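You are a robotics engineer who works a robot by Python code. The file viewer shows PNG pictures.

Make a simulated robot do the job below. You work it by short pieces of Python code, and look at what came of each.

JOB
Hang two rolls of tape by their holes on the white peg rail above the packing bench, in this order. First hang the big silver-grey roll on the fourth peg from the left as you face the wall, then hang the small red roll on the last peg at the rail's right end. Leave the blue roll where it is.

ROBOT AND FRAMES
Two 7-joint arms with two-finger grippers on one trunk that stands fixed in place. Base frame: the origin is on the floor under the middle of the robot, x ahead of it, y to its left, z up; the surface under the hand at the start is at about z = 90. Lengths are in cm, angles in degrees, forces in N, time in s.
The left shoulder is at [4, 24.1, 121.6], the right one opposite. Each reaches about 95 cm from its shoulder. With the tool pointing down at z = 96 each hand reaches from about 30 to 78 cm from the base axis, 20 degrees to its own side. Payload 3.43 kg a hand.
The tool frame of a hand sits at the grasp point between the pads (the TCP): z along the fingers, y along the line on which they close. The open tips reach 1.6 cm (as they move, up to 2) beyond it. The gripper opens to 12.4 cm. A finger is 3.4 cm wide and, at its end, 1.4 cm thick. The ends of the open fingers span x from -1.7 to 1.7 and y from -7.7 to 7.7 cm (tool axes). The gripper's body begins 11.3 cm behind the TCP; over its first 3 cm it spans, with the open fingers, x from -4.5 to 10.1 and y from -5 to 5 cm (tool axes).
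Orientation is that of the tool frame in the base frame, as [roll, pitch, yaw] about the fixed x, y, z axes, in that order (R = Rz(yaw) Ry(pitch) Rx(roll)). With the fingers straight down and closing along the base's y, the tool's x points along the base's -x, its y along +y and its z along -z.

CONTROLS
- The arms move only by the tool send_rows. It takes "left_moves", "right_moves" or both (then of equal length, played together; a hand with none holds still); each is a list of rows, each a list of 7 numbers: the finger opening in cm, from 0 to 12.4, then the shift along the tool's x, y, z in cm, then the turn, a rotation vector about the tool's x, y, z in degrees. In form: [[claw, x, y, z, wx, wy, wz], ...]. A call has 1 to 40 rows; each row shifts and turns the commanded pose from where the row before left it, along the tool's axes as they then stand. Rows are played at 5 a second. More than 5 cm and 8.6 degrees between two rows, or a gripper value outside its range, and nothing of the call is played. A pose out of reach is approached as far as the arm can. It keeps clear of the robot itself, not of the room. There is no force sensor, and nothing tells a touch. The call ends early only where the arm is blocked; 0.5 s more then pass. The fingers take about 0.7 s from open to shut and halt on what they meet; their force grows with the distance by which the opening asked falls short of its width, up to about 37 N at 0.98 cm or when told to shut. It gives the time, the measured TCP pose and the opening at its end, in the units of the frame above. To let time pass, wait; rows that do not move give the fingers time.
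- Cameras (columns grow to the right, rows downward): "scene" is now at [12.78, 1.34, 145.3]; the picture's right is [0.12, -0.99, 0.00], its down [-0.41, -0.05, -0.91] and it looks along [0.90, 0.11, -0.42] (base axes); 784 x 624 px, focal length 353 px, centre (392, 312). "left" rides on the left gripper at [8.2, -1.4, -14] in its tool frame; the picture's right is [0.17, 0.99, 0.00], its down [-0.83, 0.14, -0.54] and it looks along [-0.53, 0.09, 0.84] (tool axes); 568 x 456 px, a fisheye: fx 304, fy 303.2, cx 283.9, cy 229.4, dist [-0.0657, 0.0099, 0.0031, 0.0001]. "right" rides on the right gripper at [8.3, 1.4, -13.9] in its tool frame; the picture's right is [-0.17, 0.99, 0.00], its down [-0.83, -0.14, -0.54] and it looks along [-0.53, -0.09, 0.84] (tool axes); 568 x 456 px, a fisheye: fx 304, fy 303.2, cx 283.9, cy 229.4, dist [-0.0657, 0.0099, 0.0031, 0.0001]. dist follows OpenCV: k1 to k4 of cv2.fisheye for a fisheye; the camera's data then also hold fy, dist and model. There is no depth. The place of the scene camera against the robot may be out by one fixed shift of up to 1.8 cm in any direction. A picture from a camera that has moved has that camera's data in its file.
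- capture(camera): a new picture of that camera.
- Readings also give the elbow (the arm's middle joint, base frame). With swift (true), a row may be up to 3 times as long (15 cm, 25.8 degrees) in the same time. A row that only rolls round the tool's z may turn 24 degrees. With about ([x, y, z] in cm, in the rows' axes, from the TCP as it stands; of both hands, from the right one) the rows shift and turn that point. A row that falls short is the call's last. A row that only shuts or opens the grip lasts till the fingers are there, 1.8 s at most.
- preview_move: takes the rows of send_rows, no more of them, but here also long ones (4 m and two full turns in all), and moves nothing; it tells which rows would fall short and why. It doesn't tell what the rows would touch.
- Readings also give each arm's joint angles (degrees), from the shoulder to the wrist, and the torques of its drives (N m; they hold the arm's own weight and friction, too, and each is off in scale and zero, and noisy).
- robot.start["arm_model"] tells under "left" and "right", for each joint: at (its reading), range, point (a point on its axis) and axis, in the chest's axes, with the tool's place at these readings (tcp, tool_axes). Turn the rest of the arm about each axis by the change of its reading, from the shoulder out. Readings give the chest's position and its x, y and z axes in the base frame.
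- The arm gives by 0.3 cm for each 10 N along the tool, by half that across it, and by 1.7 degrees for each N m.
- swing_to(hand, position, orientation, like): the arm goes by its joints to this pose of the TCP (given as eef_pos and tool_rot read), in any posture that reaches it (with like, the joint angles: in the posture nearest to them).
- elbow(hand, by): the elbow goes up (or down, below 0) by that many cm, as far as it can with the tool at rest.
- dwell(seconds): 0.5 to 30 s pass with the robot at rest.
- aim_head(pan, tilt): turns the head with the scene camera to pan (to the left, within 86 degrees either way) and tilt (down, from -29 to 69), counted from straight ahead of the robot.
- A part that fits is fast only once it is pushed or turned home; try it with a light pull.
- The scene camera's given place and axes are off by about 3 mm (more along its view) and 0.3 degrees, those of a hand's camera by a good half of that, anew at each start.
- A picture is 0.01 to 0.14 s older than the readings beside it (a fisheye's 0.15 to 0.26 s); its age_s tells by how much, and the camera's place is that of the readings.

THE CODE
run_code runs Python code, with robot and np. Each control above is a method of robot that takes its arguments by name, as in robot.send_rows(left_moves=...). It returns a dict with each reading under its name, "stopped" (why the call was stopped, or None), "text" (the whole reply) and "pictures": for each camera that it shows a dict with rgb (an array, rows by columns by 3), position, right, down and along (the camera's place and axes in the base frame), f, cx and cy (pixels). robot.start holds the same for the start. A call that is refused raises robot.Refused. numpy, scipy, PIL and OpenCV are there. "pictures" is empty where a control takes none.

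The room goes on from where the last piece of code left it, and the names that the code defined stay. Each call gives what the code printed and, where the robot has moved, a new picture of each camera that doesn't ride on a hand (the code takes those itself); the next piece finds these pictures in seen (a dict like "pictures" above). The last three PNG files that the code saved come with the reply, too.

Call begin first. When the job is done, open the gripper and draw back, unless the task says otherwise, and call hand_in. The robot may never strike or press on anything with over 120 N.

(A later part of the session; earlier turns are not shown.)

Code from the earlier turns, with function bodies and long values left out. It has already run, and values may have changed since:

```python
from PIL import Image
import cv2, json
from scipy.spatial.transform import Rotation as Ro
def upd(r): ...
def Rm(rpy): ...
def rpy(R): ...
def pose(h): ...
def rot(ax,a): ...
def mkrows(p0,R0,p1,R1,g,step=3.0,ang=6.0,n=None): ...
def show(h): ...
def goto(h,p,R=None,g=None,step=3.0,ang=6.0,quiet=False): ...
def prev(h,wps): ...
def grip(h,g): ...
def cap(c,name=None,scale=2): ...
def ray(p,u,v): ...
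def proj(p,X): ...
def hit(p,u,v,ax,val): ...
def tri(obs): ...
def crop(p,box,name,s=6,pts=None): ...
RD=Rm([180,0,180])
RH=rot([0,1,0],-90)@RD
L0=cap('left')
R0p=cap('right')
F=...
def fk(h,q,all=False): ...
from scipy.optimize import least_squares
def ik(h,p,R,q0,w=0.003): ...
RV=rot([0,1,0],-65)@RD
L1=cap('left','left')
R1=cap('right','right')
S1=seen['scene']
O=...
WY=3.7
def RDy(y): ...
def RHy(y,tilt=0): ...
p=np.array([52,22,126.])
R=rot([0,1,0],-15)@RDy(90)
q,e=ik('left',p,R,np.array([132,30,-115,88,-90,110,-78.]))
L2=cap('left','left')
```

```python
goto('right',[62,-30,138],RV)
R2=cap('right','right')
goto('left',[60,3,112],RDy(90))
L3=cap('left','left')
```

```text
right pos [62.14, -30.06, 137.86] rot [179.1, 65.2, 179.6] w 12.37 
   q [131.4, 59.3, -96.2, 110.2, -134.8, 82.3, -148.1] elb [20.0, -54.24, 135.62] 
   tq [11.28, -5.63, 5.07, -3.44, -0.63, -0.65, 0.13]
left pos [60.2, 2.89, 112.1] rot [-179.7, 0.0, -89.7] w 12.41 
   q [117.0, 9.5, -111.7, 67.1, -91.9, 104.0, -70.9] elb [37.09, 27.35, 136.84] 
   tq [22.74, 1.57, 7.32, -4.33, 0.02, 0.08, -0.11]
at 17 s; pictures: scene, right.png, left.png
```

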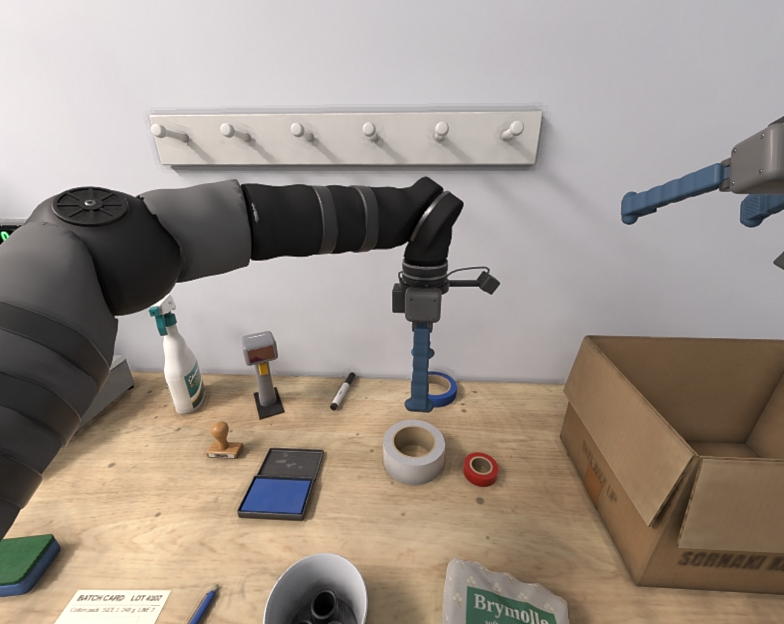

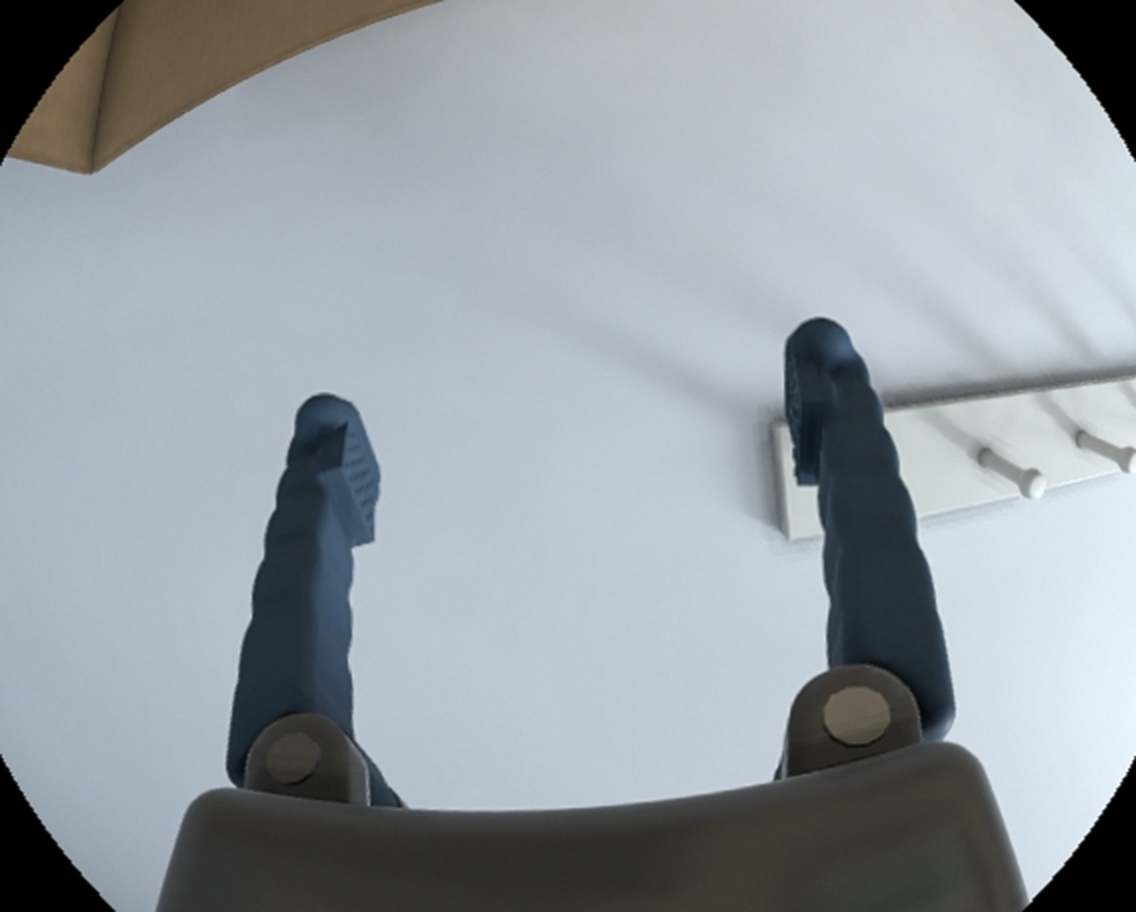

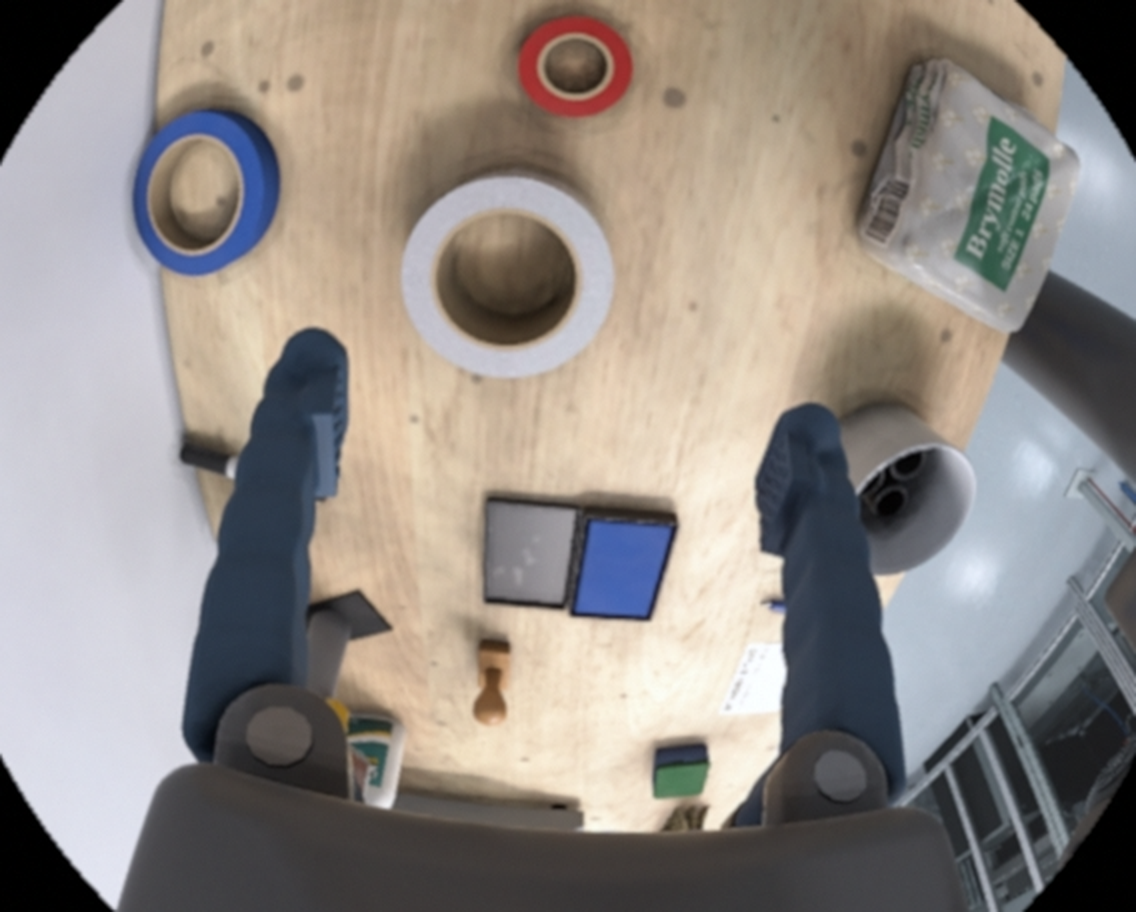

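```python
from scipy.ndimage import map_coordinates, gaussian_filter
def circ(c,r,n=(0,0,1),N=72):
    n=np.array(n,float);n/=np.linalg.norm(n);a=np.cross(n,[0,1,0.]);a/=np.linalg.norm(a);b=np.cross(n,a)
    t=np.linspace(0,2*np.pi,N,endpoint=False);return np.array(c)+r*(np.outer(np.cos(t),a)+np.outer(np.sin(t),b))
def edges(p,c,r,feat,sign,n=(0,0,1),w=3,thr=4):
    im=gaussian_filter(feat(p['rgb'].astype(float)),.6)
    U=proj(p,circ(c,r,n));V=proj(p,circ(c,r+.05,n));T=np.roll(U,-1,0)-np.roll(U,1,0);Nn=np.c_[T[:,1],-T[:,0]];Nn/=np.linalg.norm(Nn,axis=1)[:,None]
    Nn*=np.sign(((V-U)*Nn).sum(1))[:,None];s=np.arange(-w,w+.01,.2);out=[]
    for u,d in zip(U,Nn):
        P=u+np.outer(s,d)
        if P.min()<2 or P[:,0].max()>im.shape[1]-3 or P[:,1].max()>im.shape[0]-3: continue
        g=sign*np.gradient(map_coordinates(im,[P[:,1],P[:,0]],order=3,prefilter=True),s);i=g.argmax()
        if 0<i<len(s)-1 and g[i]>thr: out.append(P[i])
    return np.array(out)
def rays(p,E): return np.array([ray(p,*e)[1] for e in E])
def cres(p,D,c,r,n=(0,0,1)):
    n=np.array(n,float);n/=np.linalg.norm(n);o=np.array(p['position']);t=((c-o)@n)/(D@n);X=o+D*t[:,None];return np.linalg.norm(X-c,axis=1)-r
bmr=lambda im:im[...,2]-im[...,0]
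redf=lambda im:im[...,0]-im[...,1]
print(tri([(L3,253.5,138),(L0,182.5,208.5)]),tri([(L3,288,33.5),(R0p,328.7,193)]))
c=tri([(L3,253.5,138),(L0,182.5,208.5)])[0];ro,ri=5.4,3.8
for it in range(3):
    dat=[]
    for p in (L3,L0,R0p,L2):
        for k,(r_,sg) in enumerate([(ro,-1),(ri,1)]):
            E=edges(p,c,r_,bmr,sg,thr=6)
            if len(E): dat.append((p,rays(p,E),k))
    s=least_squares(lambda x:np.concatenate([cres(p,D,x[:3],x[3+k]) for p,D,k in dat]),np.r_[c,ro,ri],loss='soft_l1',f_scale=.05)
    c,ro,ri=s.x[:3],s.x[3],s.x[4];print(s.x,np.median(abs(s.fun)))
GC,GRO,GRI=c,ro,ri
c=tri([(L3,288,33.5),(R0p,328.7,193)])[0];ro,ri=3,1.9
for it in range(3):
    dat=[]
    for p in (L3,R0p):
        for k,(r_,sg) in enumerate([(ro,-1),(ri,1)]):
            if p is R0p and k==0: continue
            E=edges(p,c,r_,redf,sg,thr=6)
            if len(E): dat.append((p,rays(p,E),k))
    s=least_squares(lambda x:np.concatenate([cres(p,D,x[:3],x[3+k]) for p,D,k in dat]),np.r_[c,ro,ri],loss='soft_l1',f_scale=.05)
    c,ro,ri=s.x[:3],s.x[3],s.x[4];print(s.x,np.median(abs(s.fun)))
RC,RRO,RRI=c,ro,ri
P=np.vstack([circ(GC,GRO),circ(GC,GRI),circ(GC,GRI-.25),circ(RC,RRO),circ(RC,RRI),circ(RC,RRI-.3),circ([GC[0],GC[1],91.6],GRI-.25)])
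crop(L3,(180,0,350,200),'a',6,proj(L3,P))
print('knots',tri([(L3,337.3,49),(R0p,327.5,161.7)]),tri([(L3,346.7,153),(R0p,389.3,135.7),(L0,192.3,160)]))
```

```text
(array([63.13,  3.28, 94.44]), array([0.27, 0.27])) (array([61.57, -8.56, 90.36]), array([0.4, 0.4]))
[63.14  3.46 94.36  5.5   3.86] 0.12511909503966567
[63.08  3.5  94.43  5.49  3.85] 0.1428977571805845
[63.04  3.55 94.49  5.47  3.84] 0.14924476388575414
[61.61 -8.58 90.45  2.89  1.88] 0.16900200402654297
[61.61 -8.55 90.43  2.84  1.87] 0.1476363327534238
[61.62 -8.56 90.43  2.84  1.87] 0.1450344654144895
knots (array([55.47, -7.94, 88.61]), array([0.41, 0.41])) (array([51.29,  4.66, 89.91]), array([0.52, 0.66, 0.5 ]))
at 17 s; pictures: a.png
```

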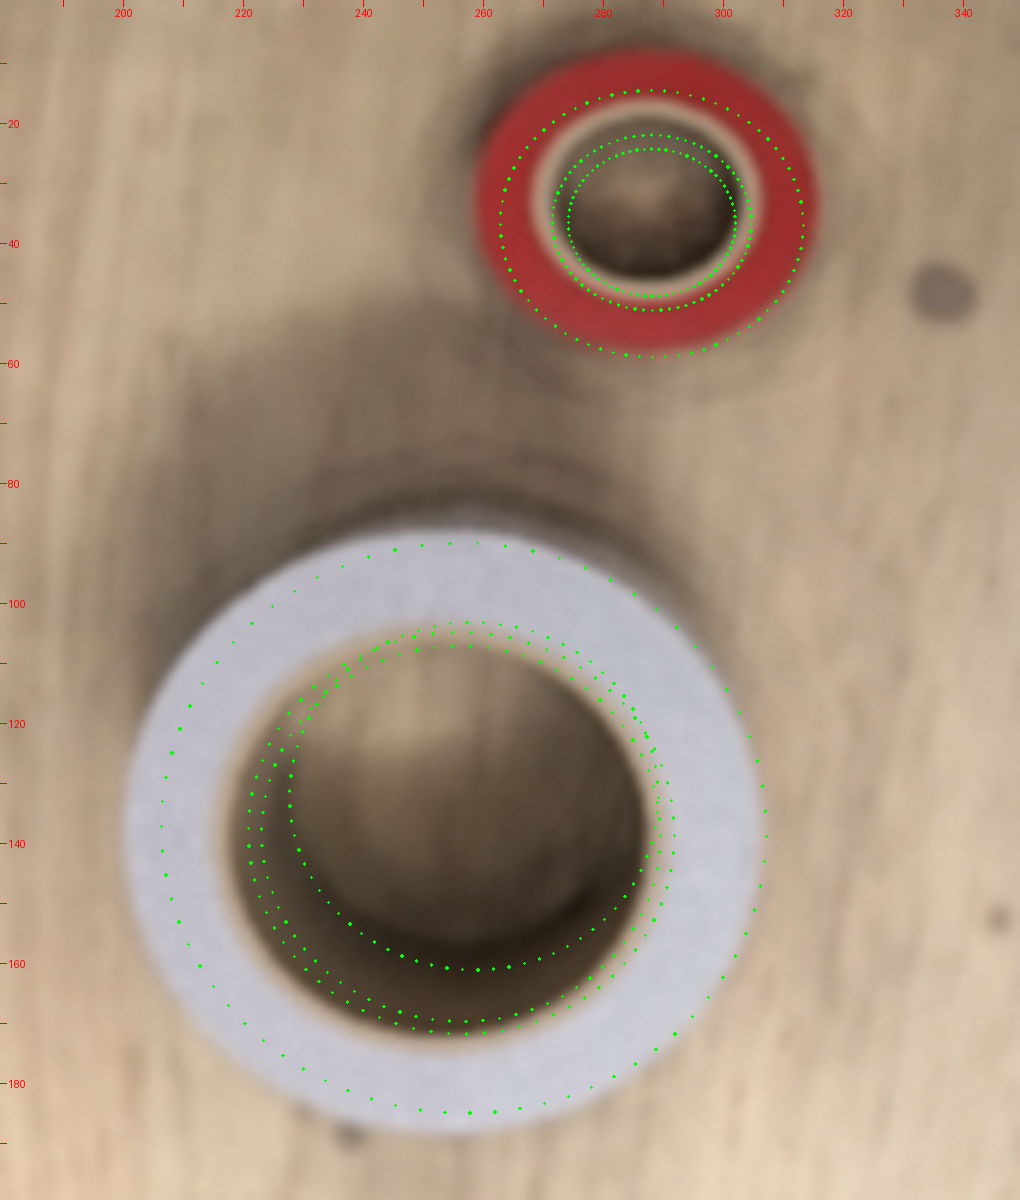

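```python
r=upd(robot.dwell(seconds=1));show('left')
L3b=cap('left','left')
print({k:v for k,v in L3.items() if k!='rgb'});print({k:v for k,v in L3b.items() if k!='rgb'})
print(np.abs(L3b['rgb'].astype(float)-L3['rgb']).mean())
crop(L3b,(180,0,400,200),'a',5)
```

```text
left pos [60.18, 2.89, 112.1] rot [-179.7, 0.0, -89.7] w 12.41 
   q [117.0, 9.5, -111.6, 67.2, -91.9, 103.9, -70.9] elb [37.09, 27.35, 136.84] 
   tq [23.38, 2.23, 7.47, -4.04, 0.06, 0.01, -0.08]
{'position': array([ 61.46,  -5.49, 126.01]), 'right': array([-0.99, -0.17, -0.  ]), 'down': array([-0.14,  0.83,  0.54]), 'along': array([-0.09,  0.53, -0.84]), 'f': 304.0, 'cx': 283.9, 'cy': 229.4, 'fy': 303.2, 'dist': array([-0.07,  0.01,  0.  ,  0.  ]), 'model': 'fisheye', 'age_s': 0.205}
{'position': array([ 61.42,  -5.5 , 126.02]), 'right': array([-0.99, -0.17, -0.  ]), 'down': array([-0.14,  0.83,  0.54]), 'along': array([-0.09,  0.53, -0.84]), 'f': 304.0, 'cx': 283.9, 'cy': 229.4, 'fy': 303.2, 'dist': array([-0.07,  0.01,  0.  ,  0.  ]), 'model': 'fisheye', 'age_s': 0.234}
3.0521631249485215
at 18 s; pictures: scene, left.png, a.png
```

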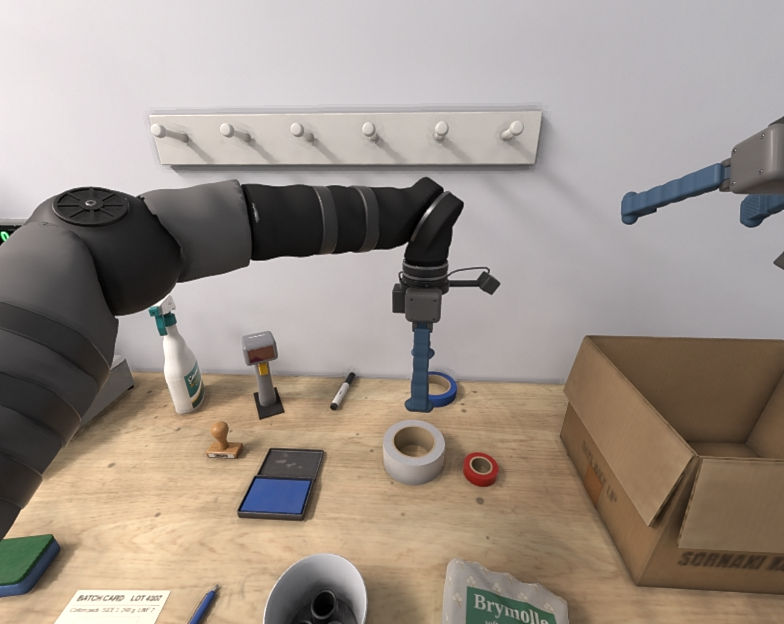

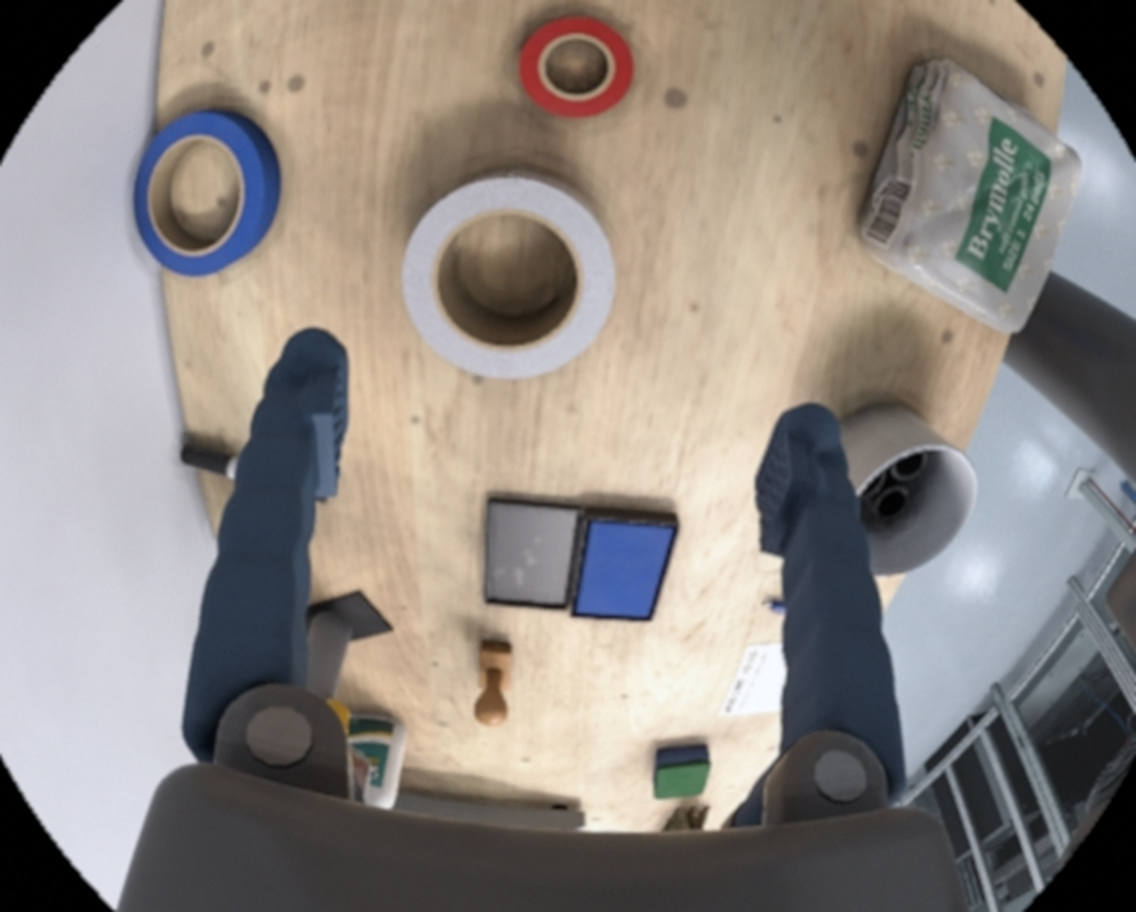

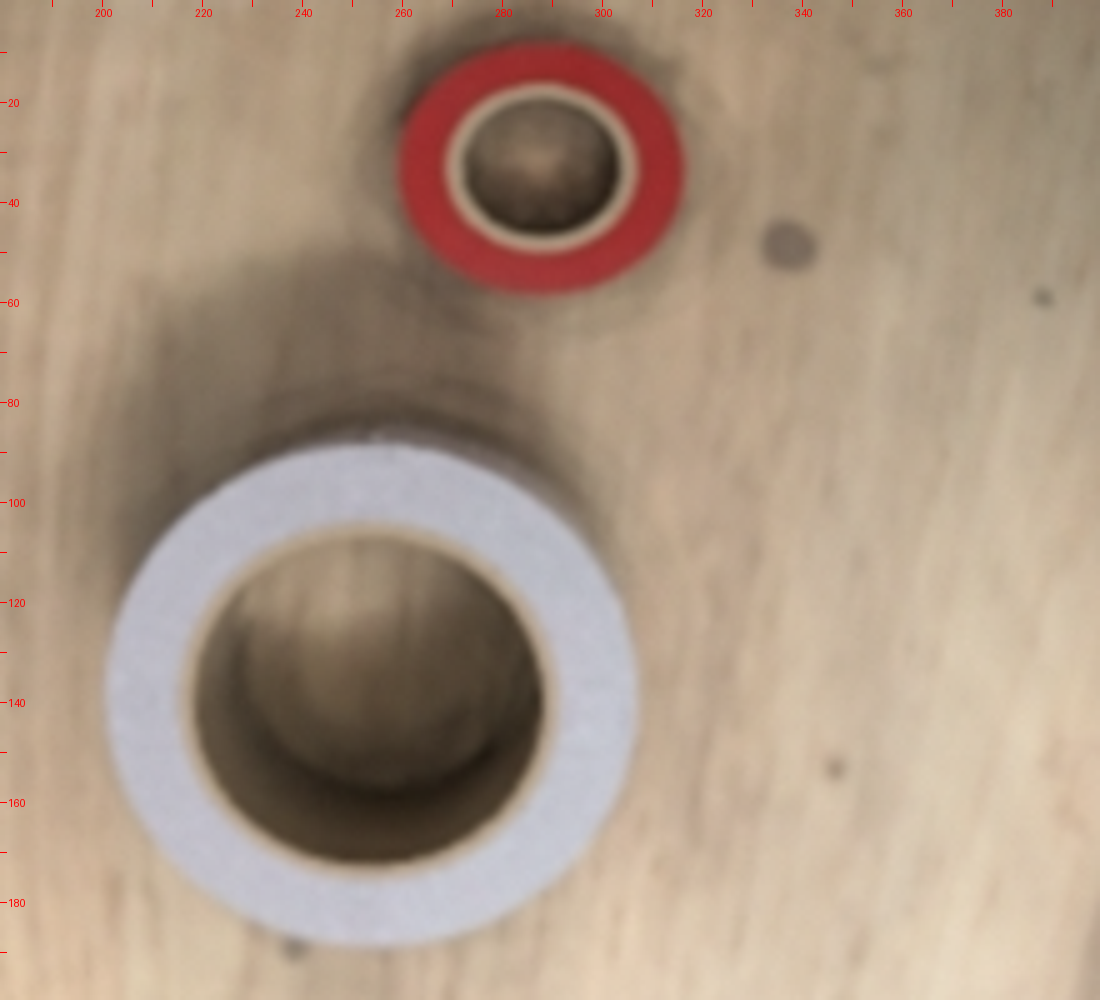

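```python
def ortho(p,z=90,x0=25,x1=92,y0=-35,y1=55,res=.1):
    xs=np.arange(x1,x0,-res);ys=np.arange(y1,y0,-res);X,Y=np.meshgrid(xs,ys,indexing='ij')
    U=proj(p,np.c_[X.ravel(),Y.ravel(),np.full(X.size,z)]).reshape(X.shape+(2,)).astype(np.float32)
    return cv2.remap(p['rgb'],U[...,0],U[...,1],cv2.INTER_CUBIC)
V={'L0':L0,'R0':R0p,'L2':L2,'L3':L3b,'S':S1}
OR={k:ortho(p) for k,p in V.items()}
Image.fromarray(np.vstack([np.hstack([OR['L0'],OR['R0']]),np.hstack([OR['L2'],OR['L3']])])).save('a.png')
Image.fromarray(OR['S']).save('b.png')
```

```text
at 18 s; pictures: a.png, b.png
```

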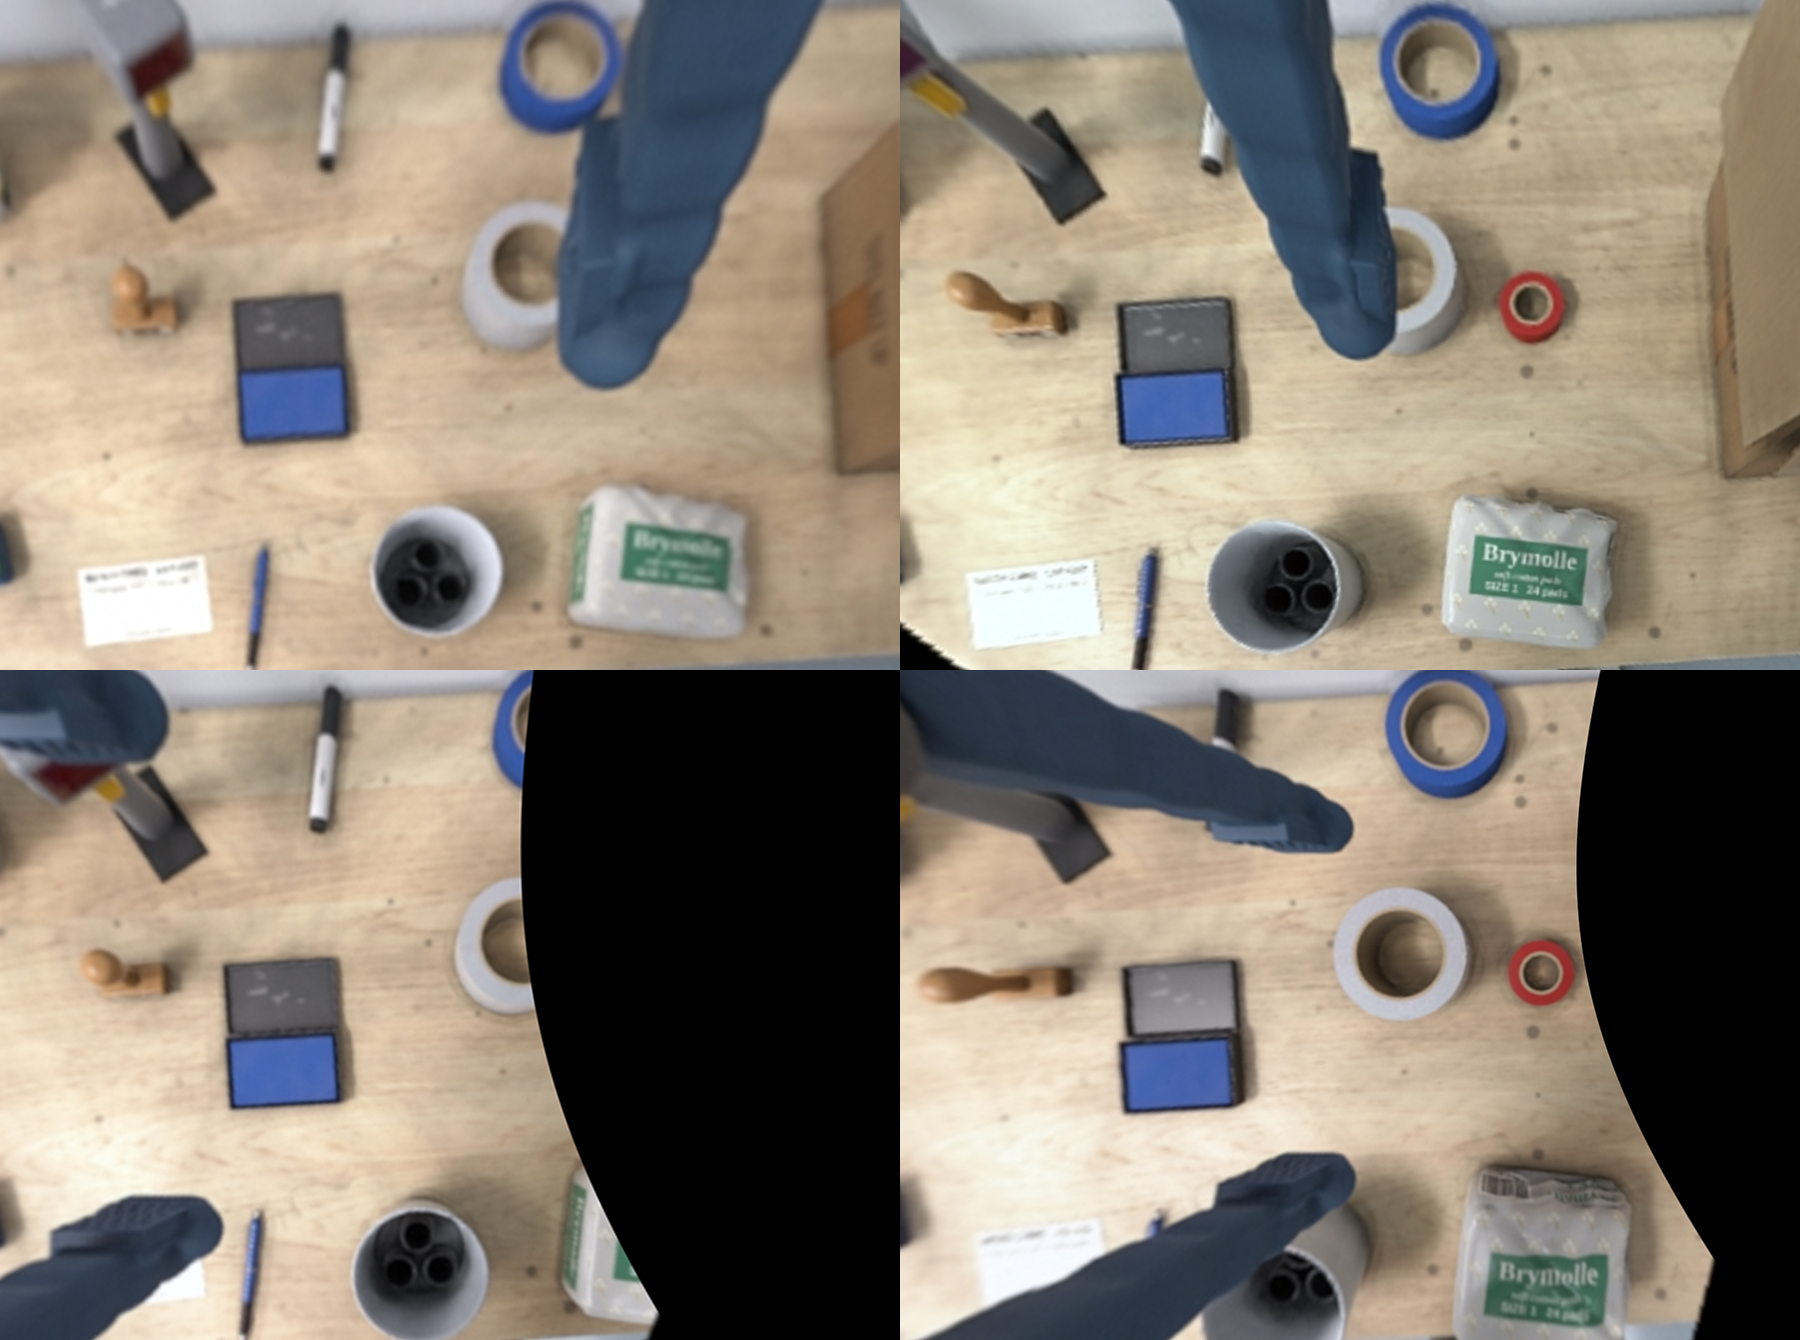

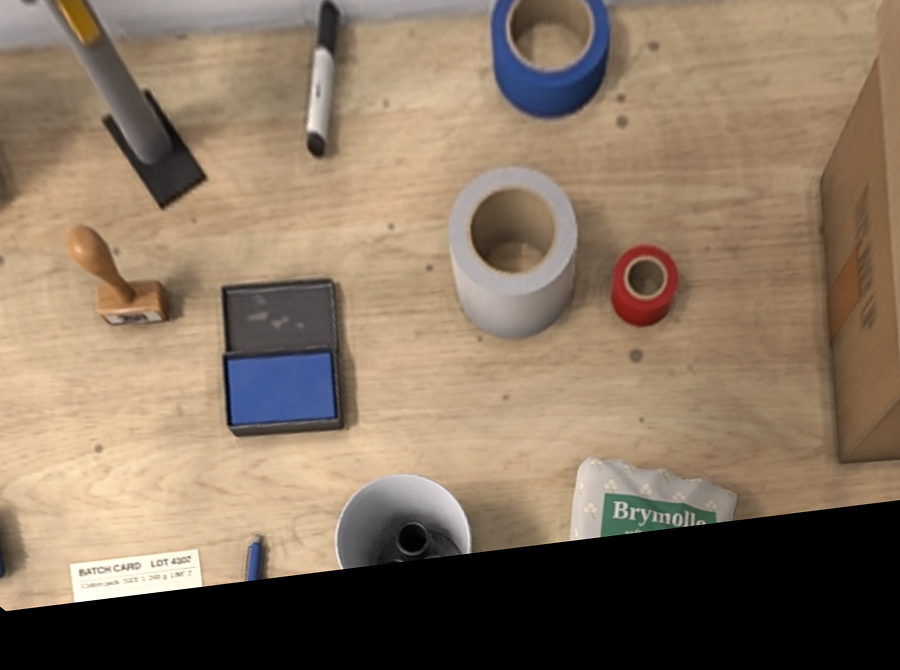

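```python
def blob(img,c,r,w=14):
    g=img.astype(float).mean(2);d=gaussian_filter(g,7)-gaussian_filter(g,2.0)
    sub=d[r-w:r+w+1,max(0,c-w):c+w+1];i,j=np.unravel_index(sub.argmax(),sub.shape);i+=r-w;j+=max(0,c-w)
    di=.5*(d[i-1,j]-d[i+1,j])/(d[i-1,j]-2*d[i,j]+d[i+1,j]);dj=.5*(d[i,j-1]-d[i,j+1])/(d[i,j-1]-2*d[i,j]+d[i,j+1])
    return j+dj,i+di,d[i,j]
KN={'K1':{'L0':(508,408),'R0':(498,411),'L2':(502,401),'L3':(507,402),'S':(506,397)},
'K2':{'L0':(106,457),'R0':(97,458),'L2':(99,449),'L3':(103,447),'S':(99,449)},
'K4':{'L0':(575,642),'R0':(565,647),'L2':(570,638)},
'K5':{'L0':(766,630),'R0':(753,633)},
'K6':{'L0':(433,279),'L2':(427,272),'S':(429,267)},
'K7':{'L0':(395,239),'L2':(389,232),'L3':(394,231),'S':(391,227)},
'K9':{'R0':(627,372),'L3':(633,362),'S':(636,356)},
'K10':{'R0':(646,70),'L3':(652,58),'S':(654,46)},
'K11':{'R0':(613,121),'L3':(619,109),'S':(621,98)},
'K12':{'R0':(615,144),'L3':(621,132),'S':(623,121)},
'K13':{'R0':(648,425),'L3':(653,416),'S':(655,413)}}
OBS=[]
for k,d in KN.items():
    for v,(c,r) in d.items():
        j,i,s=blob(OR[v],c,r,5);X=[92-.1*i,55-.1*j,90];u=proj(V[v],X)[0];print(k,v,round(j,1),round(i,1),round(s,1),end=' | ')
        if s>3: OBS.append((k,v,u))
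    print()
V.update({'L1':L1,'R1':R1,'R2':R2})
for k,o in O.items():
    for p,u,v in o: OBS.append((k,'L1' if p is L1 else 'R1' if p is R1 else 'S',np.array([u,v])))
for n,(s,l,r) in enumerate(F[1:]):
    OBS+= [('F%d'%n,'S',np.array(s)),('F%d'%n,'L0',np.array(l)),('F%d'%n,'R0',np.array(r))]
def corr(p,x):
    B=np.c_[p['right'],p['down'],p['along']];B2=B@Ro.from_rotvec(np.radians(x[3:6])).as_matrix()
    q=dict(p);q['position']=np.array(p['position'])+B@x[:3];q['right'],q['down'],q['along']=B2.T;return q
def BA(OBS,sp=.2,sr=.2,pv=.08,rv=.1,verbose=True):
    names=sorted({o[0] for o in OBS});vs=sorted({o[1] for o in OBS})
    X0=np.array([tri([(V[v],*u) for k,v,u in OBS if k==n])[0] for n in names])
    def cams(x):
        out={}
        for i,v in enumerate(vs):
            m={'L':0,'R':6,'S':12}[v[0]];out[v]=corr(V[v],x[m:m+6]+x[19+6*i:25+6*i])
        return out
    n0=19+6*len(vs)
    def f(x):
        C=cams(x);X=x[n0:].reshape(-1,3)
        r=[(proj(C[v],X[names.index(k)])[0]-u)/.5 for k,v,u in OBS]
        r.append(x[:18]/np.r_[[sp]*3,[sr]*3,[sp]*3,[sr]*3,[1.]*3,[.3]*3])
        r.append(x[19:n0]/np.tile([pv]*3+[rv]*3,len(vs)))
        r.append(np.array([(X[i,2]-x[18])/.02 for i,n in enumerate(names) if n[0]=='K']))
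        return np.concatenate(r)
    s=least_squares(f,np.r_[np.zeros(18),90,np.zeros(6*len(vs)),X0.ravel()],loss='soft_l1',f_scale=2)
    x=s.x;print('L',x[:6],'R',x[6:12],'S',x[12:18],'table',x[18],'cost',s.cost)
    if verbose:
        for i,v in enumerate(vs): print(v,x[19+6*i:25+6*i])
        e=np.linalg.norm(s.fun[:2*len(OBS)].reshape(-1,2),axis=1)*.5;print('px',np.median(e),[(OBS[i][:2],round(e[i],1)) for i in np.argsort(-e)[:6]])
    return x,dict(zip(names,x[n0:].reshape(-1,3))),cams(x)
xb,PT,CC=BA(OBS)
for k in O: print(k,PT[k])
```

```text
K1 L0 508.3 407.7 15.1 | K1 R0 498.4 411.0 19.9 | K1 L2 502.6 401.3 16.3 | K1 L3 504.1 401.4 18.1 | K1 S 505.2 397.0 21.6 | 
K2 L0 106.2 455.8 28.9 | K2 R0 95.9 458.2 23.8 | K2 L2 98.2 448.7 25.9 | K2 L3 104.1 447.7 19.2 | K2 S 98.4 448.4 41.9 | 
K4 L0 575.2 642.1 28.0 | K4 R0 565.9 642.1 32.1 | K4 L2 572.1 635.3 37.9 | 
K5 L0 765.8 630.3 25.0 | K5 R0 754.4 632.2 28.8 | 
K6 L0 434.1 280.3 16.6 | K6 L2 428.1 272.6 22.9 | K6 S 429.0 267.7 28.7 | 
K7 L0 396.4 238.8 10.8 | K7 L2 390.2 231.0 17.9 | K7 L3 392.4 232.3 18.0 | K7 S 390.7 226.0 25.0 | 
K9 R0 626.8 370.4 29.8 | K9 L3 632.0 361.4 25.6 | K9 S 634.3 354.1 26.8 | 
K10 R0 645.4 69.6 31.6 | K10 L3 651.9 57.4 30.1 | K10 S 653.6 45.9 31.0 | 
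K11 R0 613.3 120.4 31.2 | K11 L3 619.4 108.7 31.9 | K11 S 620.6 98.0 33.9 | 
K12 R0 613.9 143.6 35.1 | K12 L3 620.2 131.9 33.4 | K12 S 621.5 121.8 35.5 | 
K13 R0 647.3 421.6 2.7 | K13 L3 653.6 412.4 2.8 | K13 S 656.2 402.8 2.4 | 
L [ 0.33  0.13  0.16 -0.12  0.17  0.07] R [-0.14  0.13 -0.01 -0.15 -0.08 -0.06] S [-0.56  0.78  0.06 -0.1   0.22  0.27] table 89.94300270583219 cost 17.765556996343726
L0 [ 0.02 -0.01 -0.01  0.04  0.04 -0.  ]
L1 [-0.    0.05 -0.01 -0.06 -0.01  0.01]
L2 [ 0.04 -0.05  0.03  0.06  0.    0.03]
L3 [-0.01  0.04  0.01 -0.06  0.   -0.01]
R0 [-0.02  0.06 -0.01 -0.11 -0.02  0.02]
R1 [-0.   -0.03  0.01  0.07 -0.   -0.04]
S [-0.    0.    0.   -0.01  0.02  0.03]
px 0.20214496462849862 [(('cb', 'S'), np.float64(0.7)), (('K4', 'L2'), np.float64(0.7)), (('r6', 'S'), np.float64(0.6)), (('r3', 'R1'), np.float64(0.6)), (('F2', 'S'), np.float64(0.5)), (('F2', 'R0'), np.float64(0.5))]
k6 [ 81.57 -11.09 147.91]
r6 [ 88.94 -10.73 146.94]
k5 [ 80.69   1.48 147.88]
k4 [ 79.92  14.05 147.85]
r4 [ 86.89  14.21 146.87]
r3 [ 86.26  26.64 146.8 ]
cb [ 89.25 -16.71 142.21]
ct [ 89.11 -16.65 150.98]
at 18 s; pictures: none, as the robot has not moved
```

```python
def fitring(views,c,ro,ri,feat,n=(0,0,1),skip=(),its=3,w=3):
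    for it in range(its):
        dat=[]
        for j,p in enumerate(views):
            for k,(r_,sg) in enumerate([(ro,-1),(ri,1)]):
                if (j,k) in skip: continue
                E=edges(p,c,r_,feat,sg,n=n,thr=6,w=w)
                if len(E): dat.append((p,rays(p,E),k))
        s=least_squares(lambda x:np.concatenate([cres(p,D,x[:3],x[3+k],n) for p,D,k in dat]),np.r_[c,ro,ri],loss='cauchy',f_scale=.05)
        c,ro,ri=s.x[:3],s.x[3],s.x[4]
    print(s.x,np.median(abs(s.fun)));return c,ro,ri
c,e=tri([(CC['L3'],253.8,138.8),(CC['L0'],182.5,208.5),(CC['S'],413.5,441)]);print(c,e)
GC,GRO,GRI=fitring([CC['L3'],CC['L0'],CC['R0'],CC['S']],c,5.7,4.0,bmr)
c,e=tri([(CC['L3'],288,33),(CC['R0'],328.7,193),(CC['S'],480.5,464.7)]);print(c,e)
RC,RRO,RRI=fitring([CC['L3'],CC['R0'],CC['S']],c,3.05,2.05,redf,skip=[(1,0),(2,0)])
P=np.vstack([circ(GC,GRO),circ(GC,GRI),circ(GC,GRI-.25),circ(RC,RRO),circ(RC,RRI),circ(RC,RRI-.35),circ([GC[0],GC[1],90],GRI-.25),circ([GC[0],GC[1],90],GRO),circ([RC[0],RC[1],90],RRO)])
crop(L3b,(180,0,350,200),'a',6,proj(CC['L3'],P));crop(S1,(370,410,510,500),'b',8,proj(CC['S'],P))
```

```text
[62.86  3.83 94.61] [0.1  0.07 0.04]
[62.87  3.94 94.73  5.78  4.09] 0.023363820807507985
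[61.2  -8.61 91.83] [0.04 0.07 0.05]
[61.25 -8.6  91.82  3.09  2.06] 0.011382983626982757
at 18 s; pictures: a.png, b.png
```

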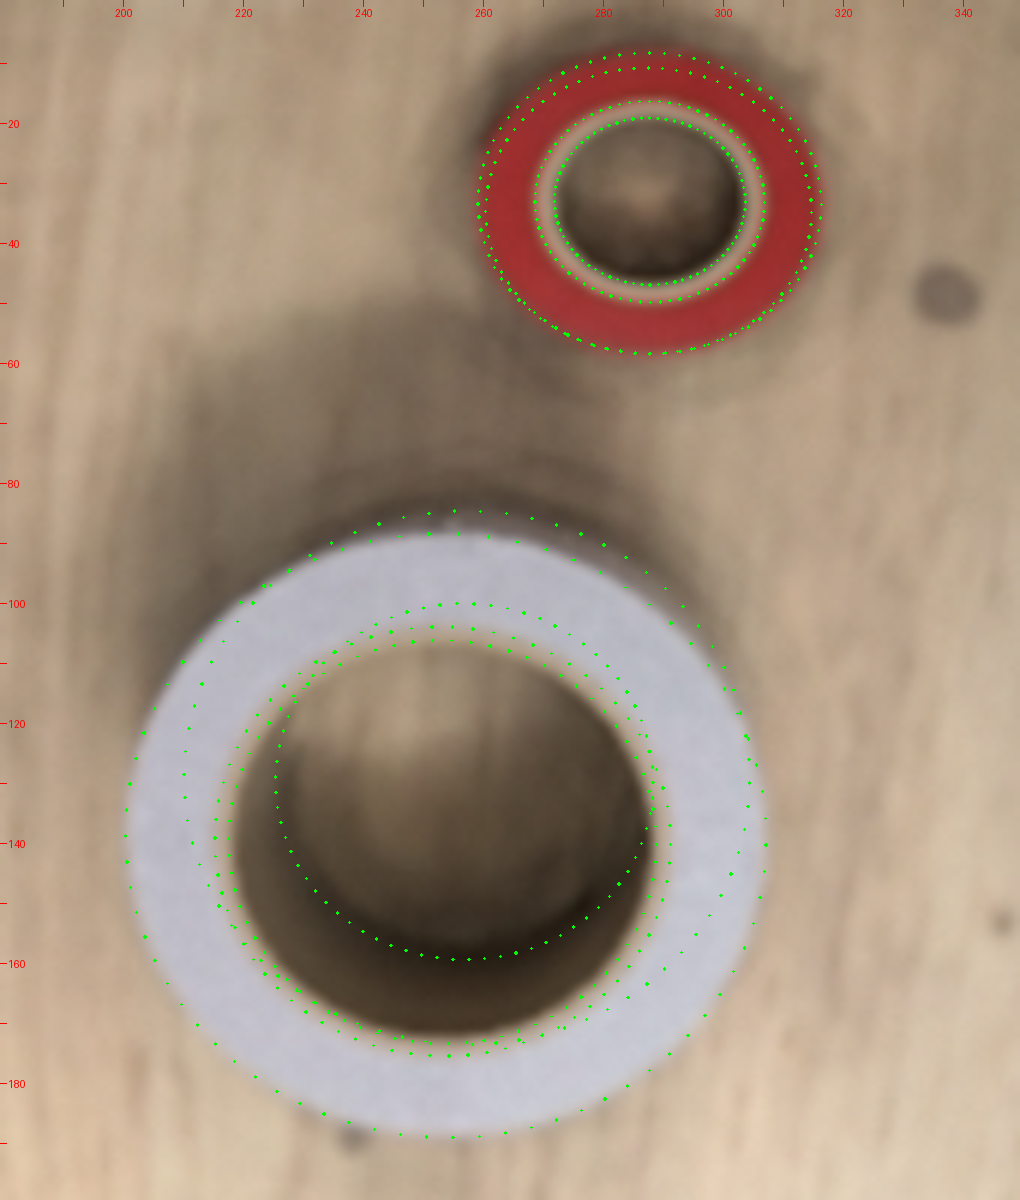

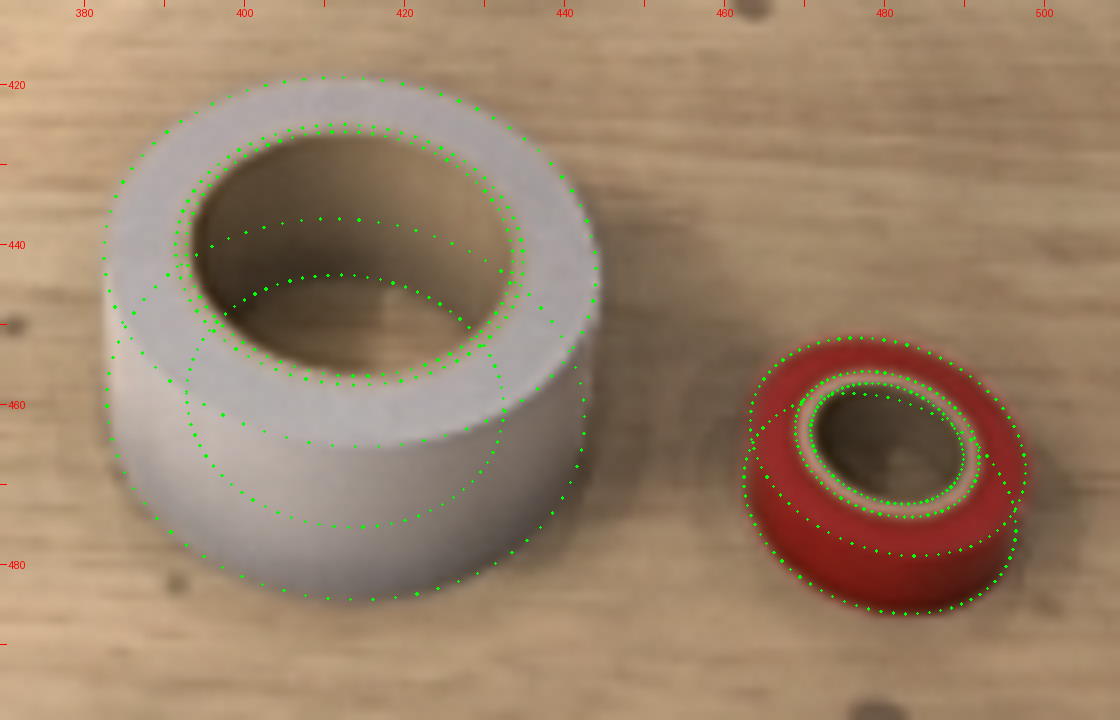

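```python
def cc(p,c): return corr(p,xb[{'left':0,'right':6,'scene':12}[c]:][:6])
def capc(c,name=None,scale=2): return cc(cap(c,name,scale),c)
grip('left',2.0)
Lc=capc('left','a')
grip('left',5.0)
goto('left',[GC[0]-4.8,GC[1],99.5],RDy(90))
L4=capc('left','b')
```

```text
left pos [60.19, 2.89, 112.11] rot [-179.7, 0.0, -89.7] w 1.97 
   q [117.0, 9.5, -111.6, 67.2, -91.9, 103.9, -70.9] elb [37.09, 27.35, 136.84] 
   tq [23.17, 2.06, 7.47, -4.07, 0.04, 0.01, -0.09]
left pos [60.19, 2.89, 112.1] rot [-179.7, 0.0, -89.7] w 4.97 
   q [117.0, 9.5, -111.6, 67.2, -91.9, 103.9, -70.9] elb [37.09, 27.35, 136.84] 
   tq [23.1, 2.0, 7.46, -4.13, 0.04, 0.02, -0.08]
left pos [57.94, 4.04, 99.56] rot [179.8, 0.0, -90.3] w 4.97 
   q [107.1, 14.4, -112.6, 79.6, -96.5, 90.6, -57.8] elb [38.83, 30.61, 131.05] 
   tq [22.86, 1.54, 8.79, -2.63, -0.04, -0.08, -0.02]
at 22 s; pictures: scene, a.png, b.png
```

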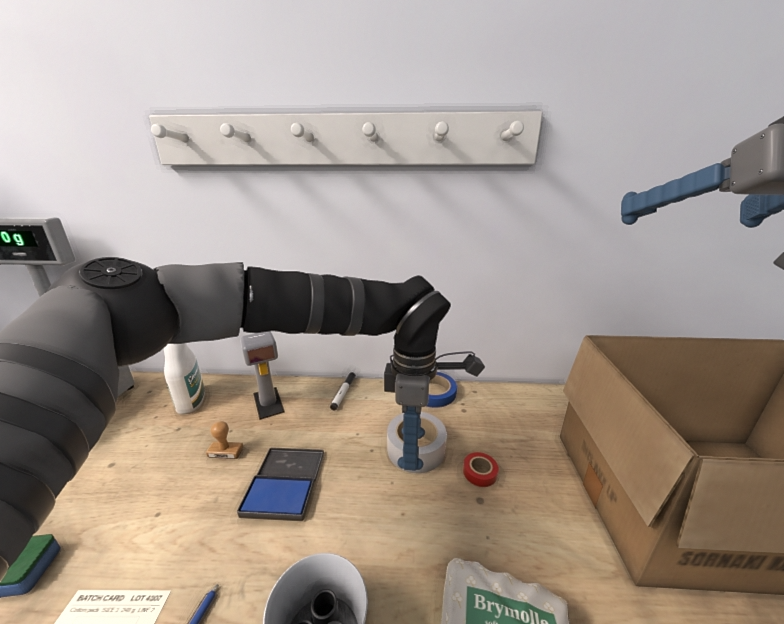

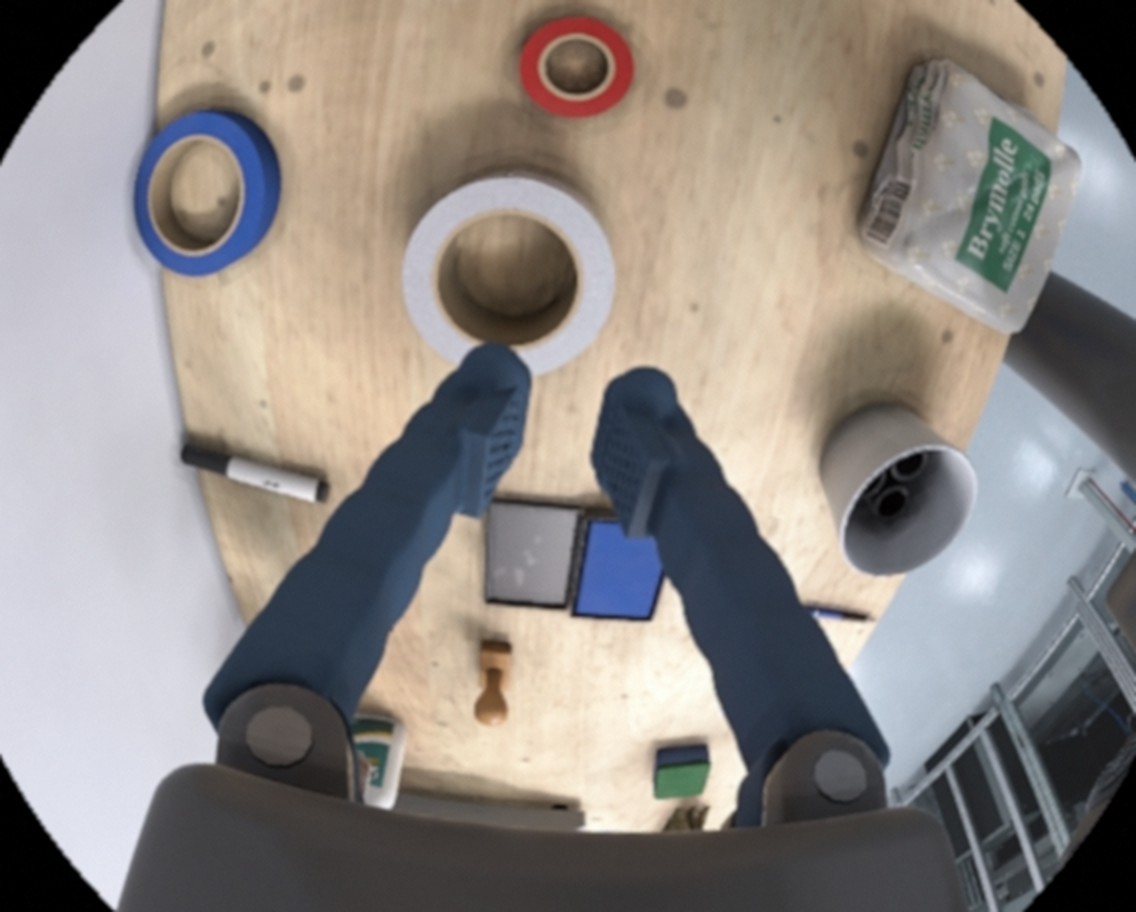

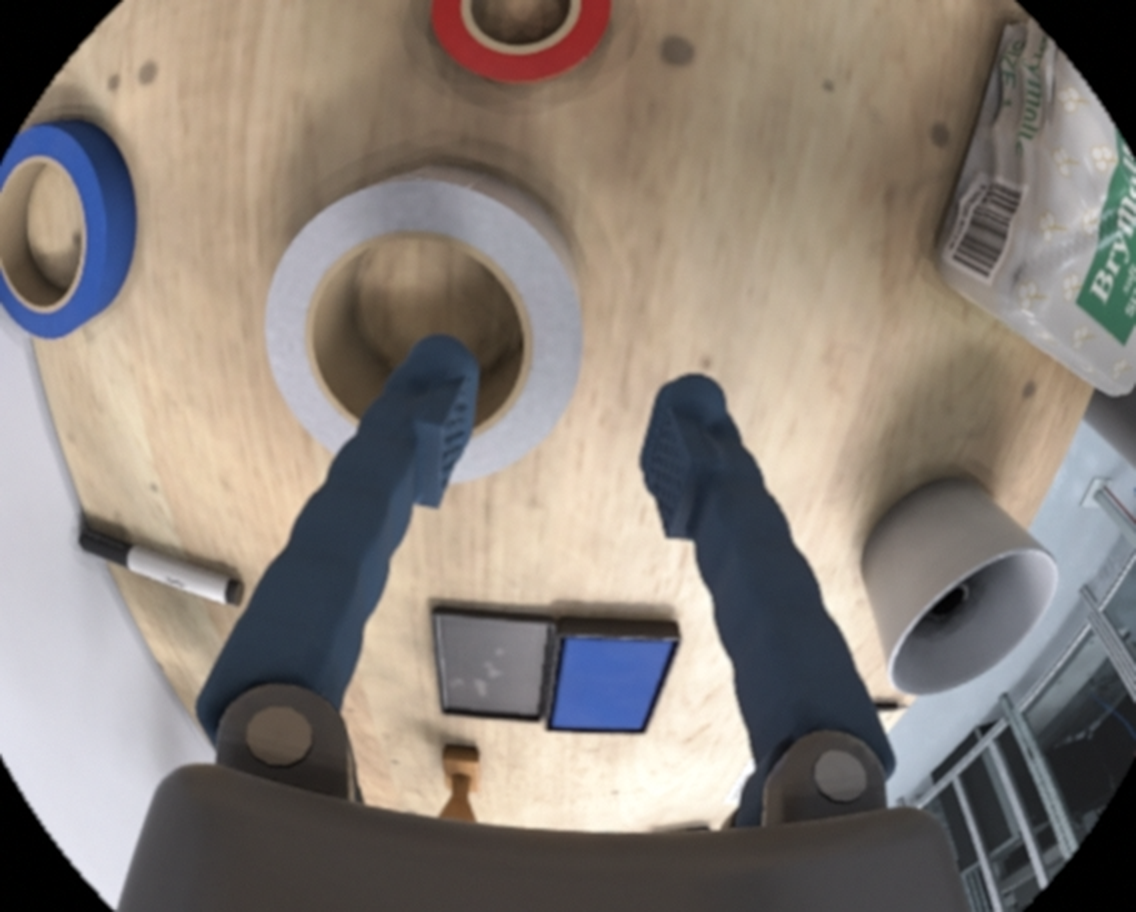

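```python
D=rays(L4,edges(L4,GC,GRI,bmr,1,w=5,thr=6))
s=least_squares(lambda x:cres(L4,D,np.r_[x[:2],GC[2]],x[2]),np.r_[GC[:2],GRI],loss='cauchy',f_scale=.05);print(s.x)
gc=s.x[:2]
assert np.linalg.norm(gc-GC[:2])<.5
goto('left',[gc[0]-4.8,gc[1],92.7],RDy(90),step=1.5)
L5=capc('left','a')
```

```text
[62.81  4.09  4.07]
left pos [57.98, 4.02, 92.65] rot [-179.9, 0.1, -89.8] w 4.97 
   q [100.8, 14.0, -114.2, 79.5, -99.6, 84.4, -53.4] elb [39.64, 30.17, 126.99] 
   tq [23.25, 0.68, 8.88, -2.05, -0.05, -0.06, -0.04]
at 24 s; pictures: scene, a.png
```

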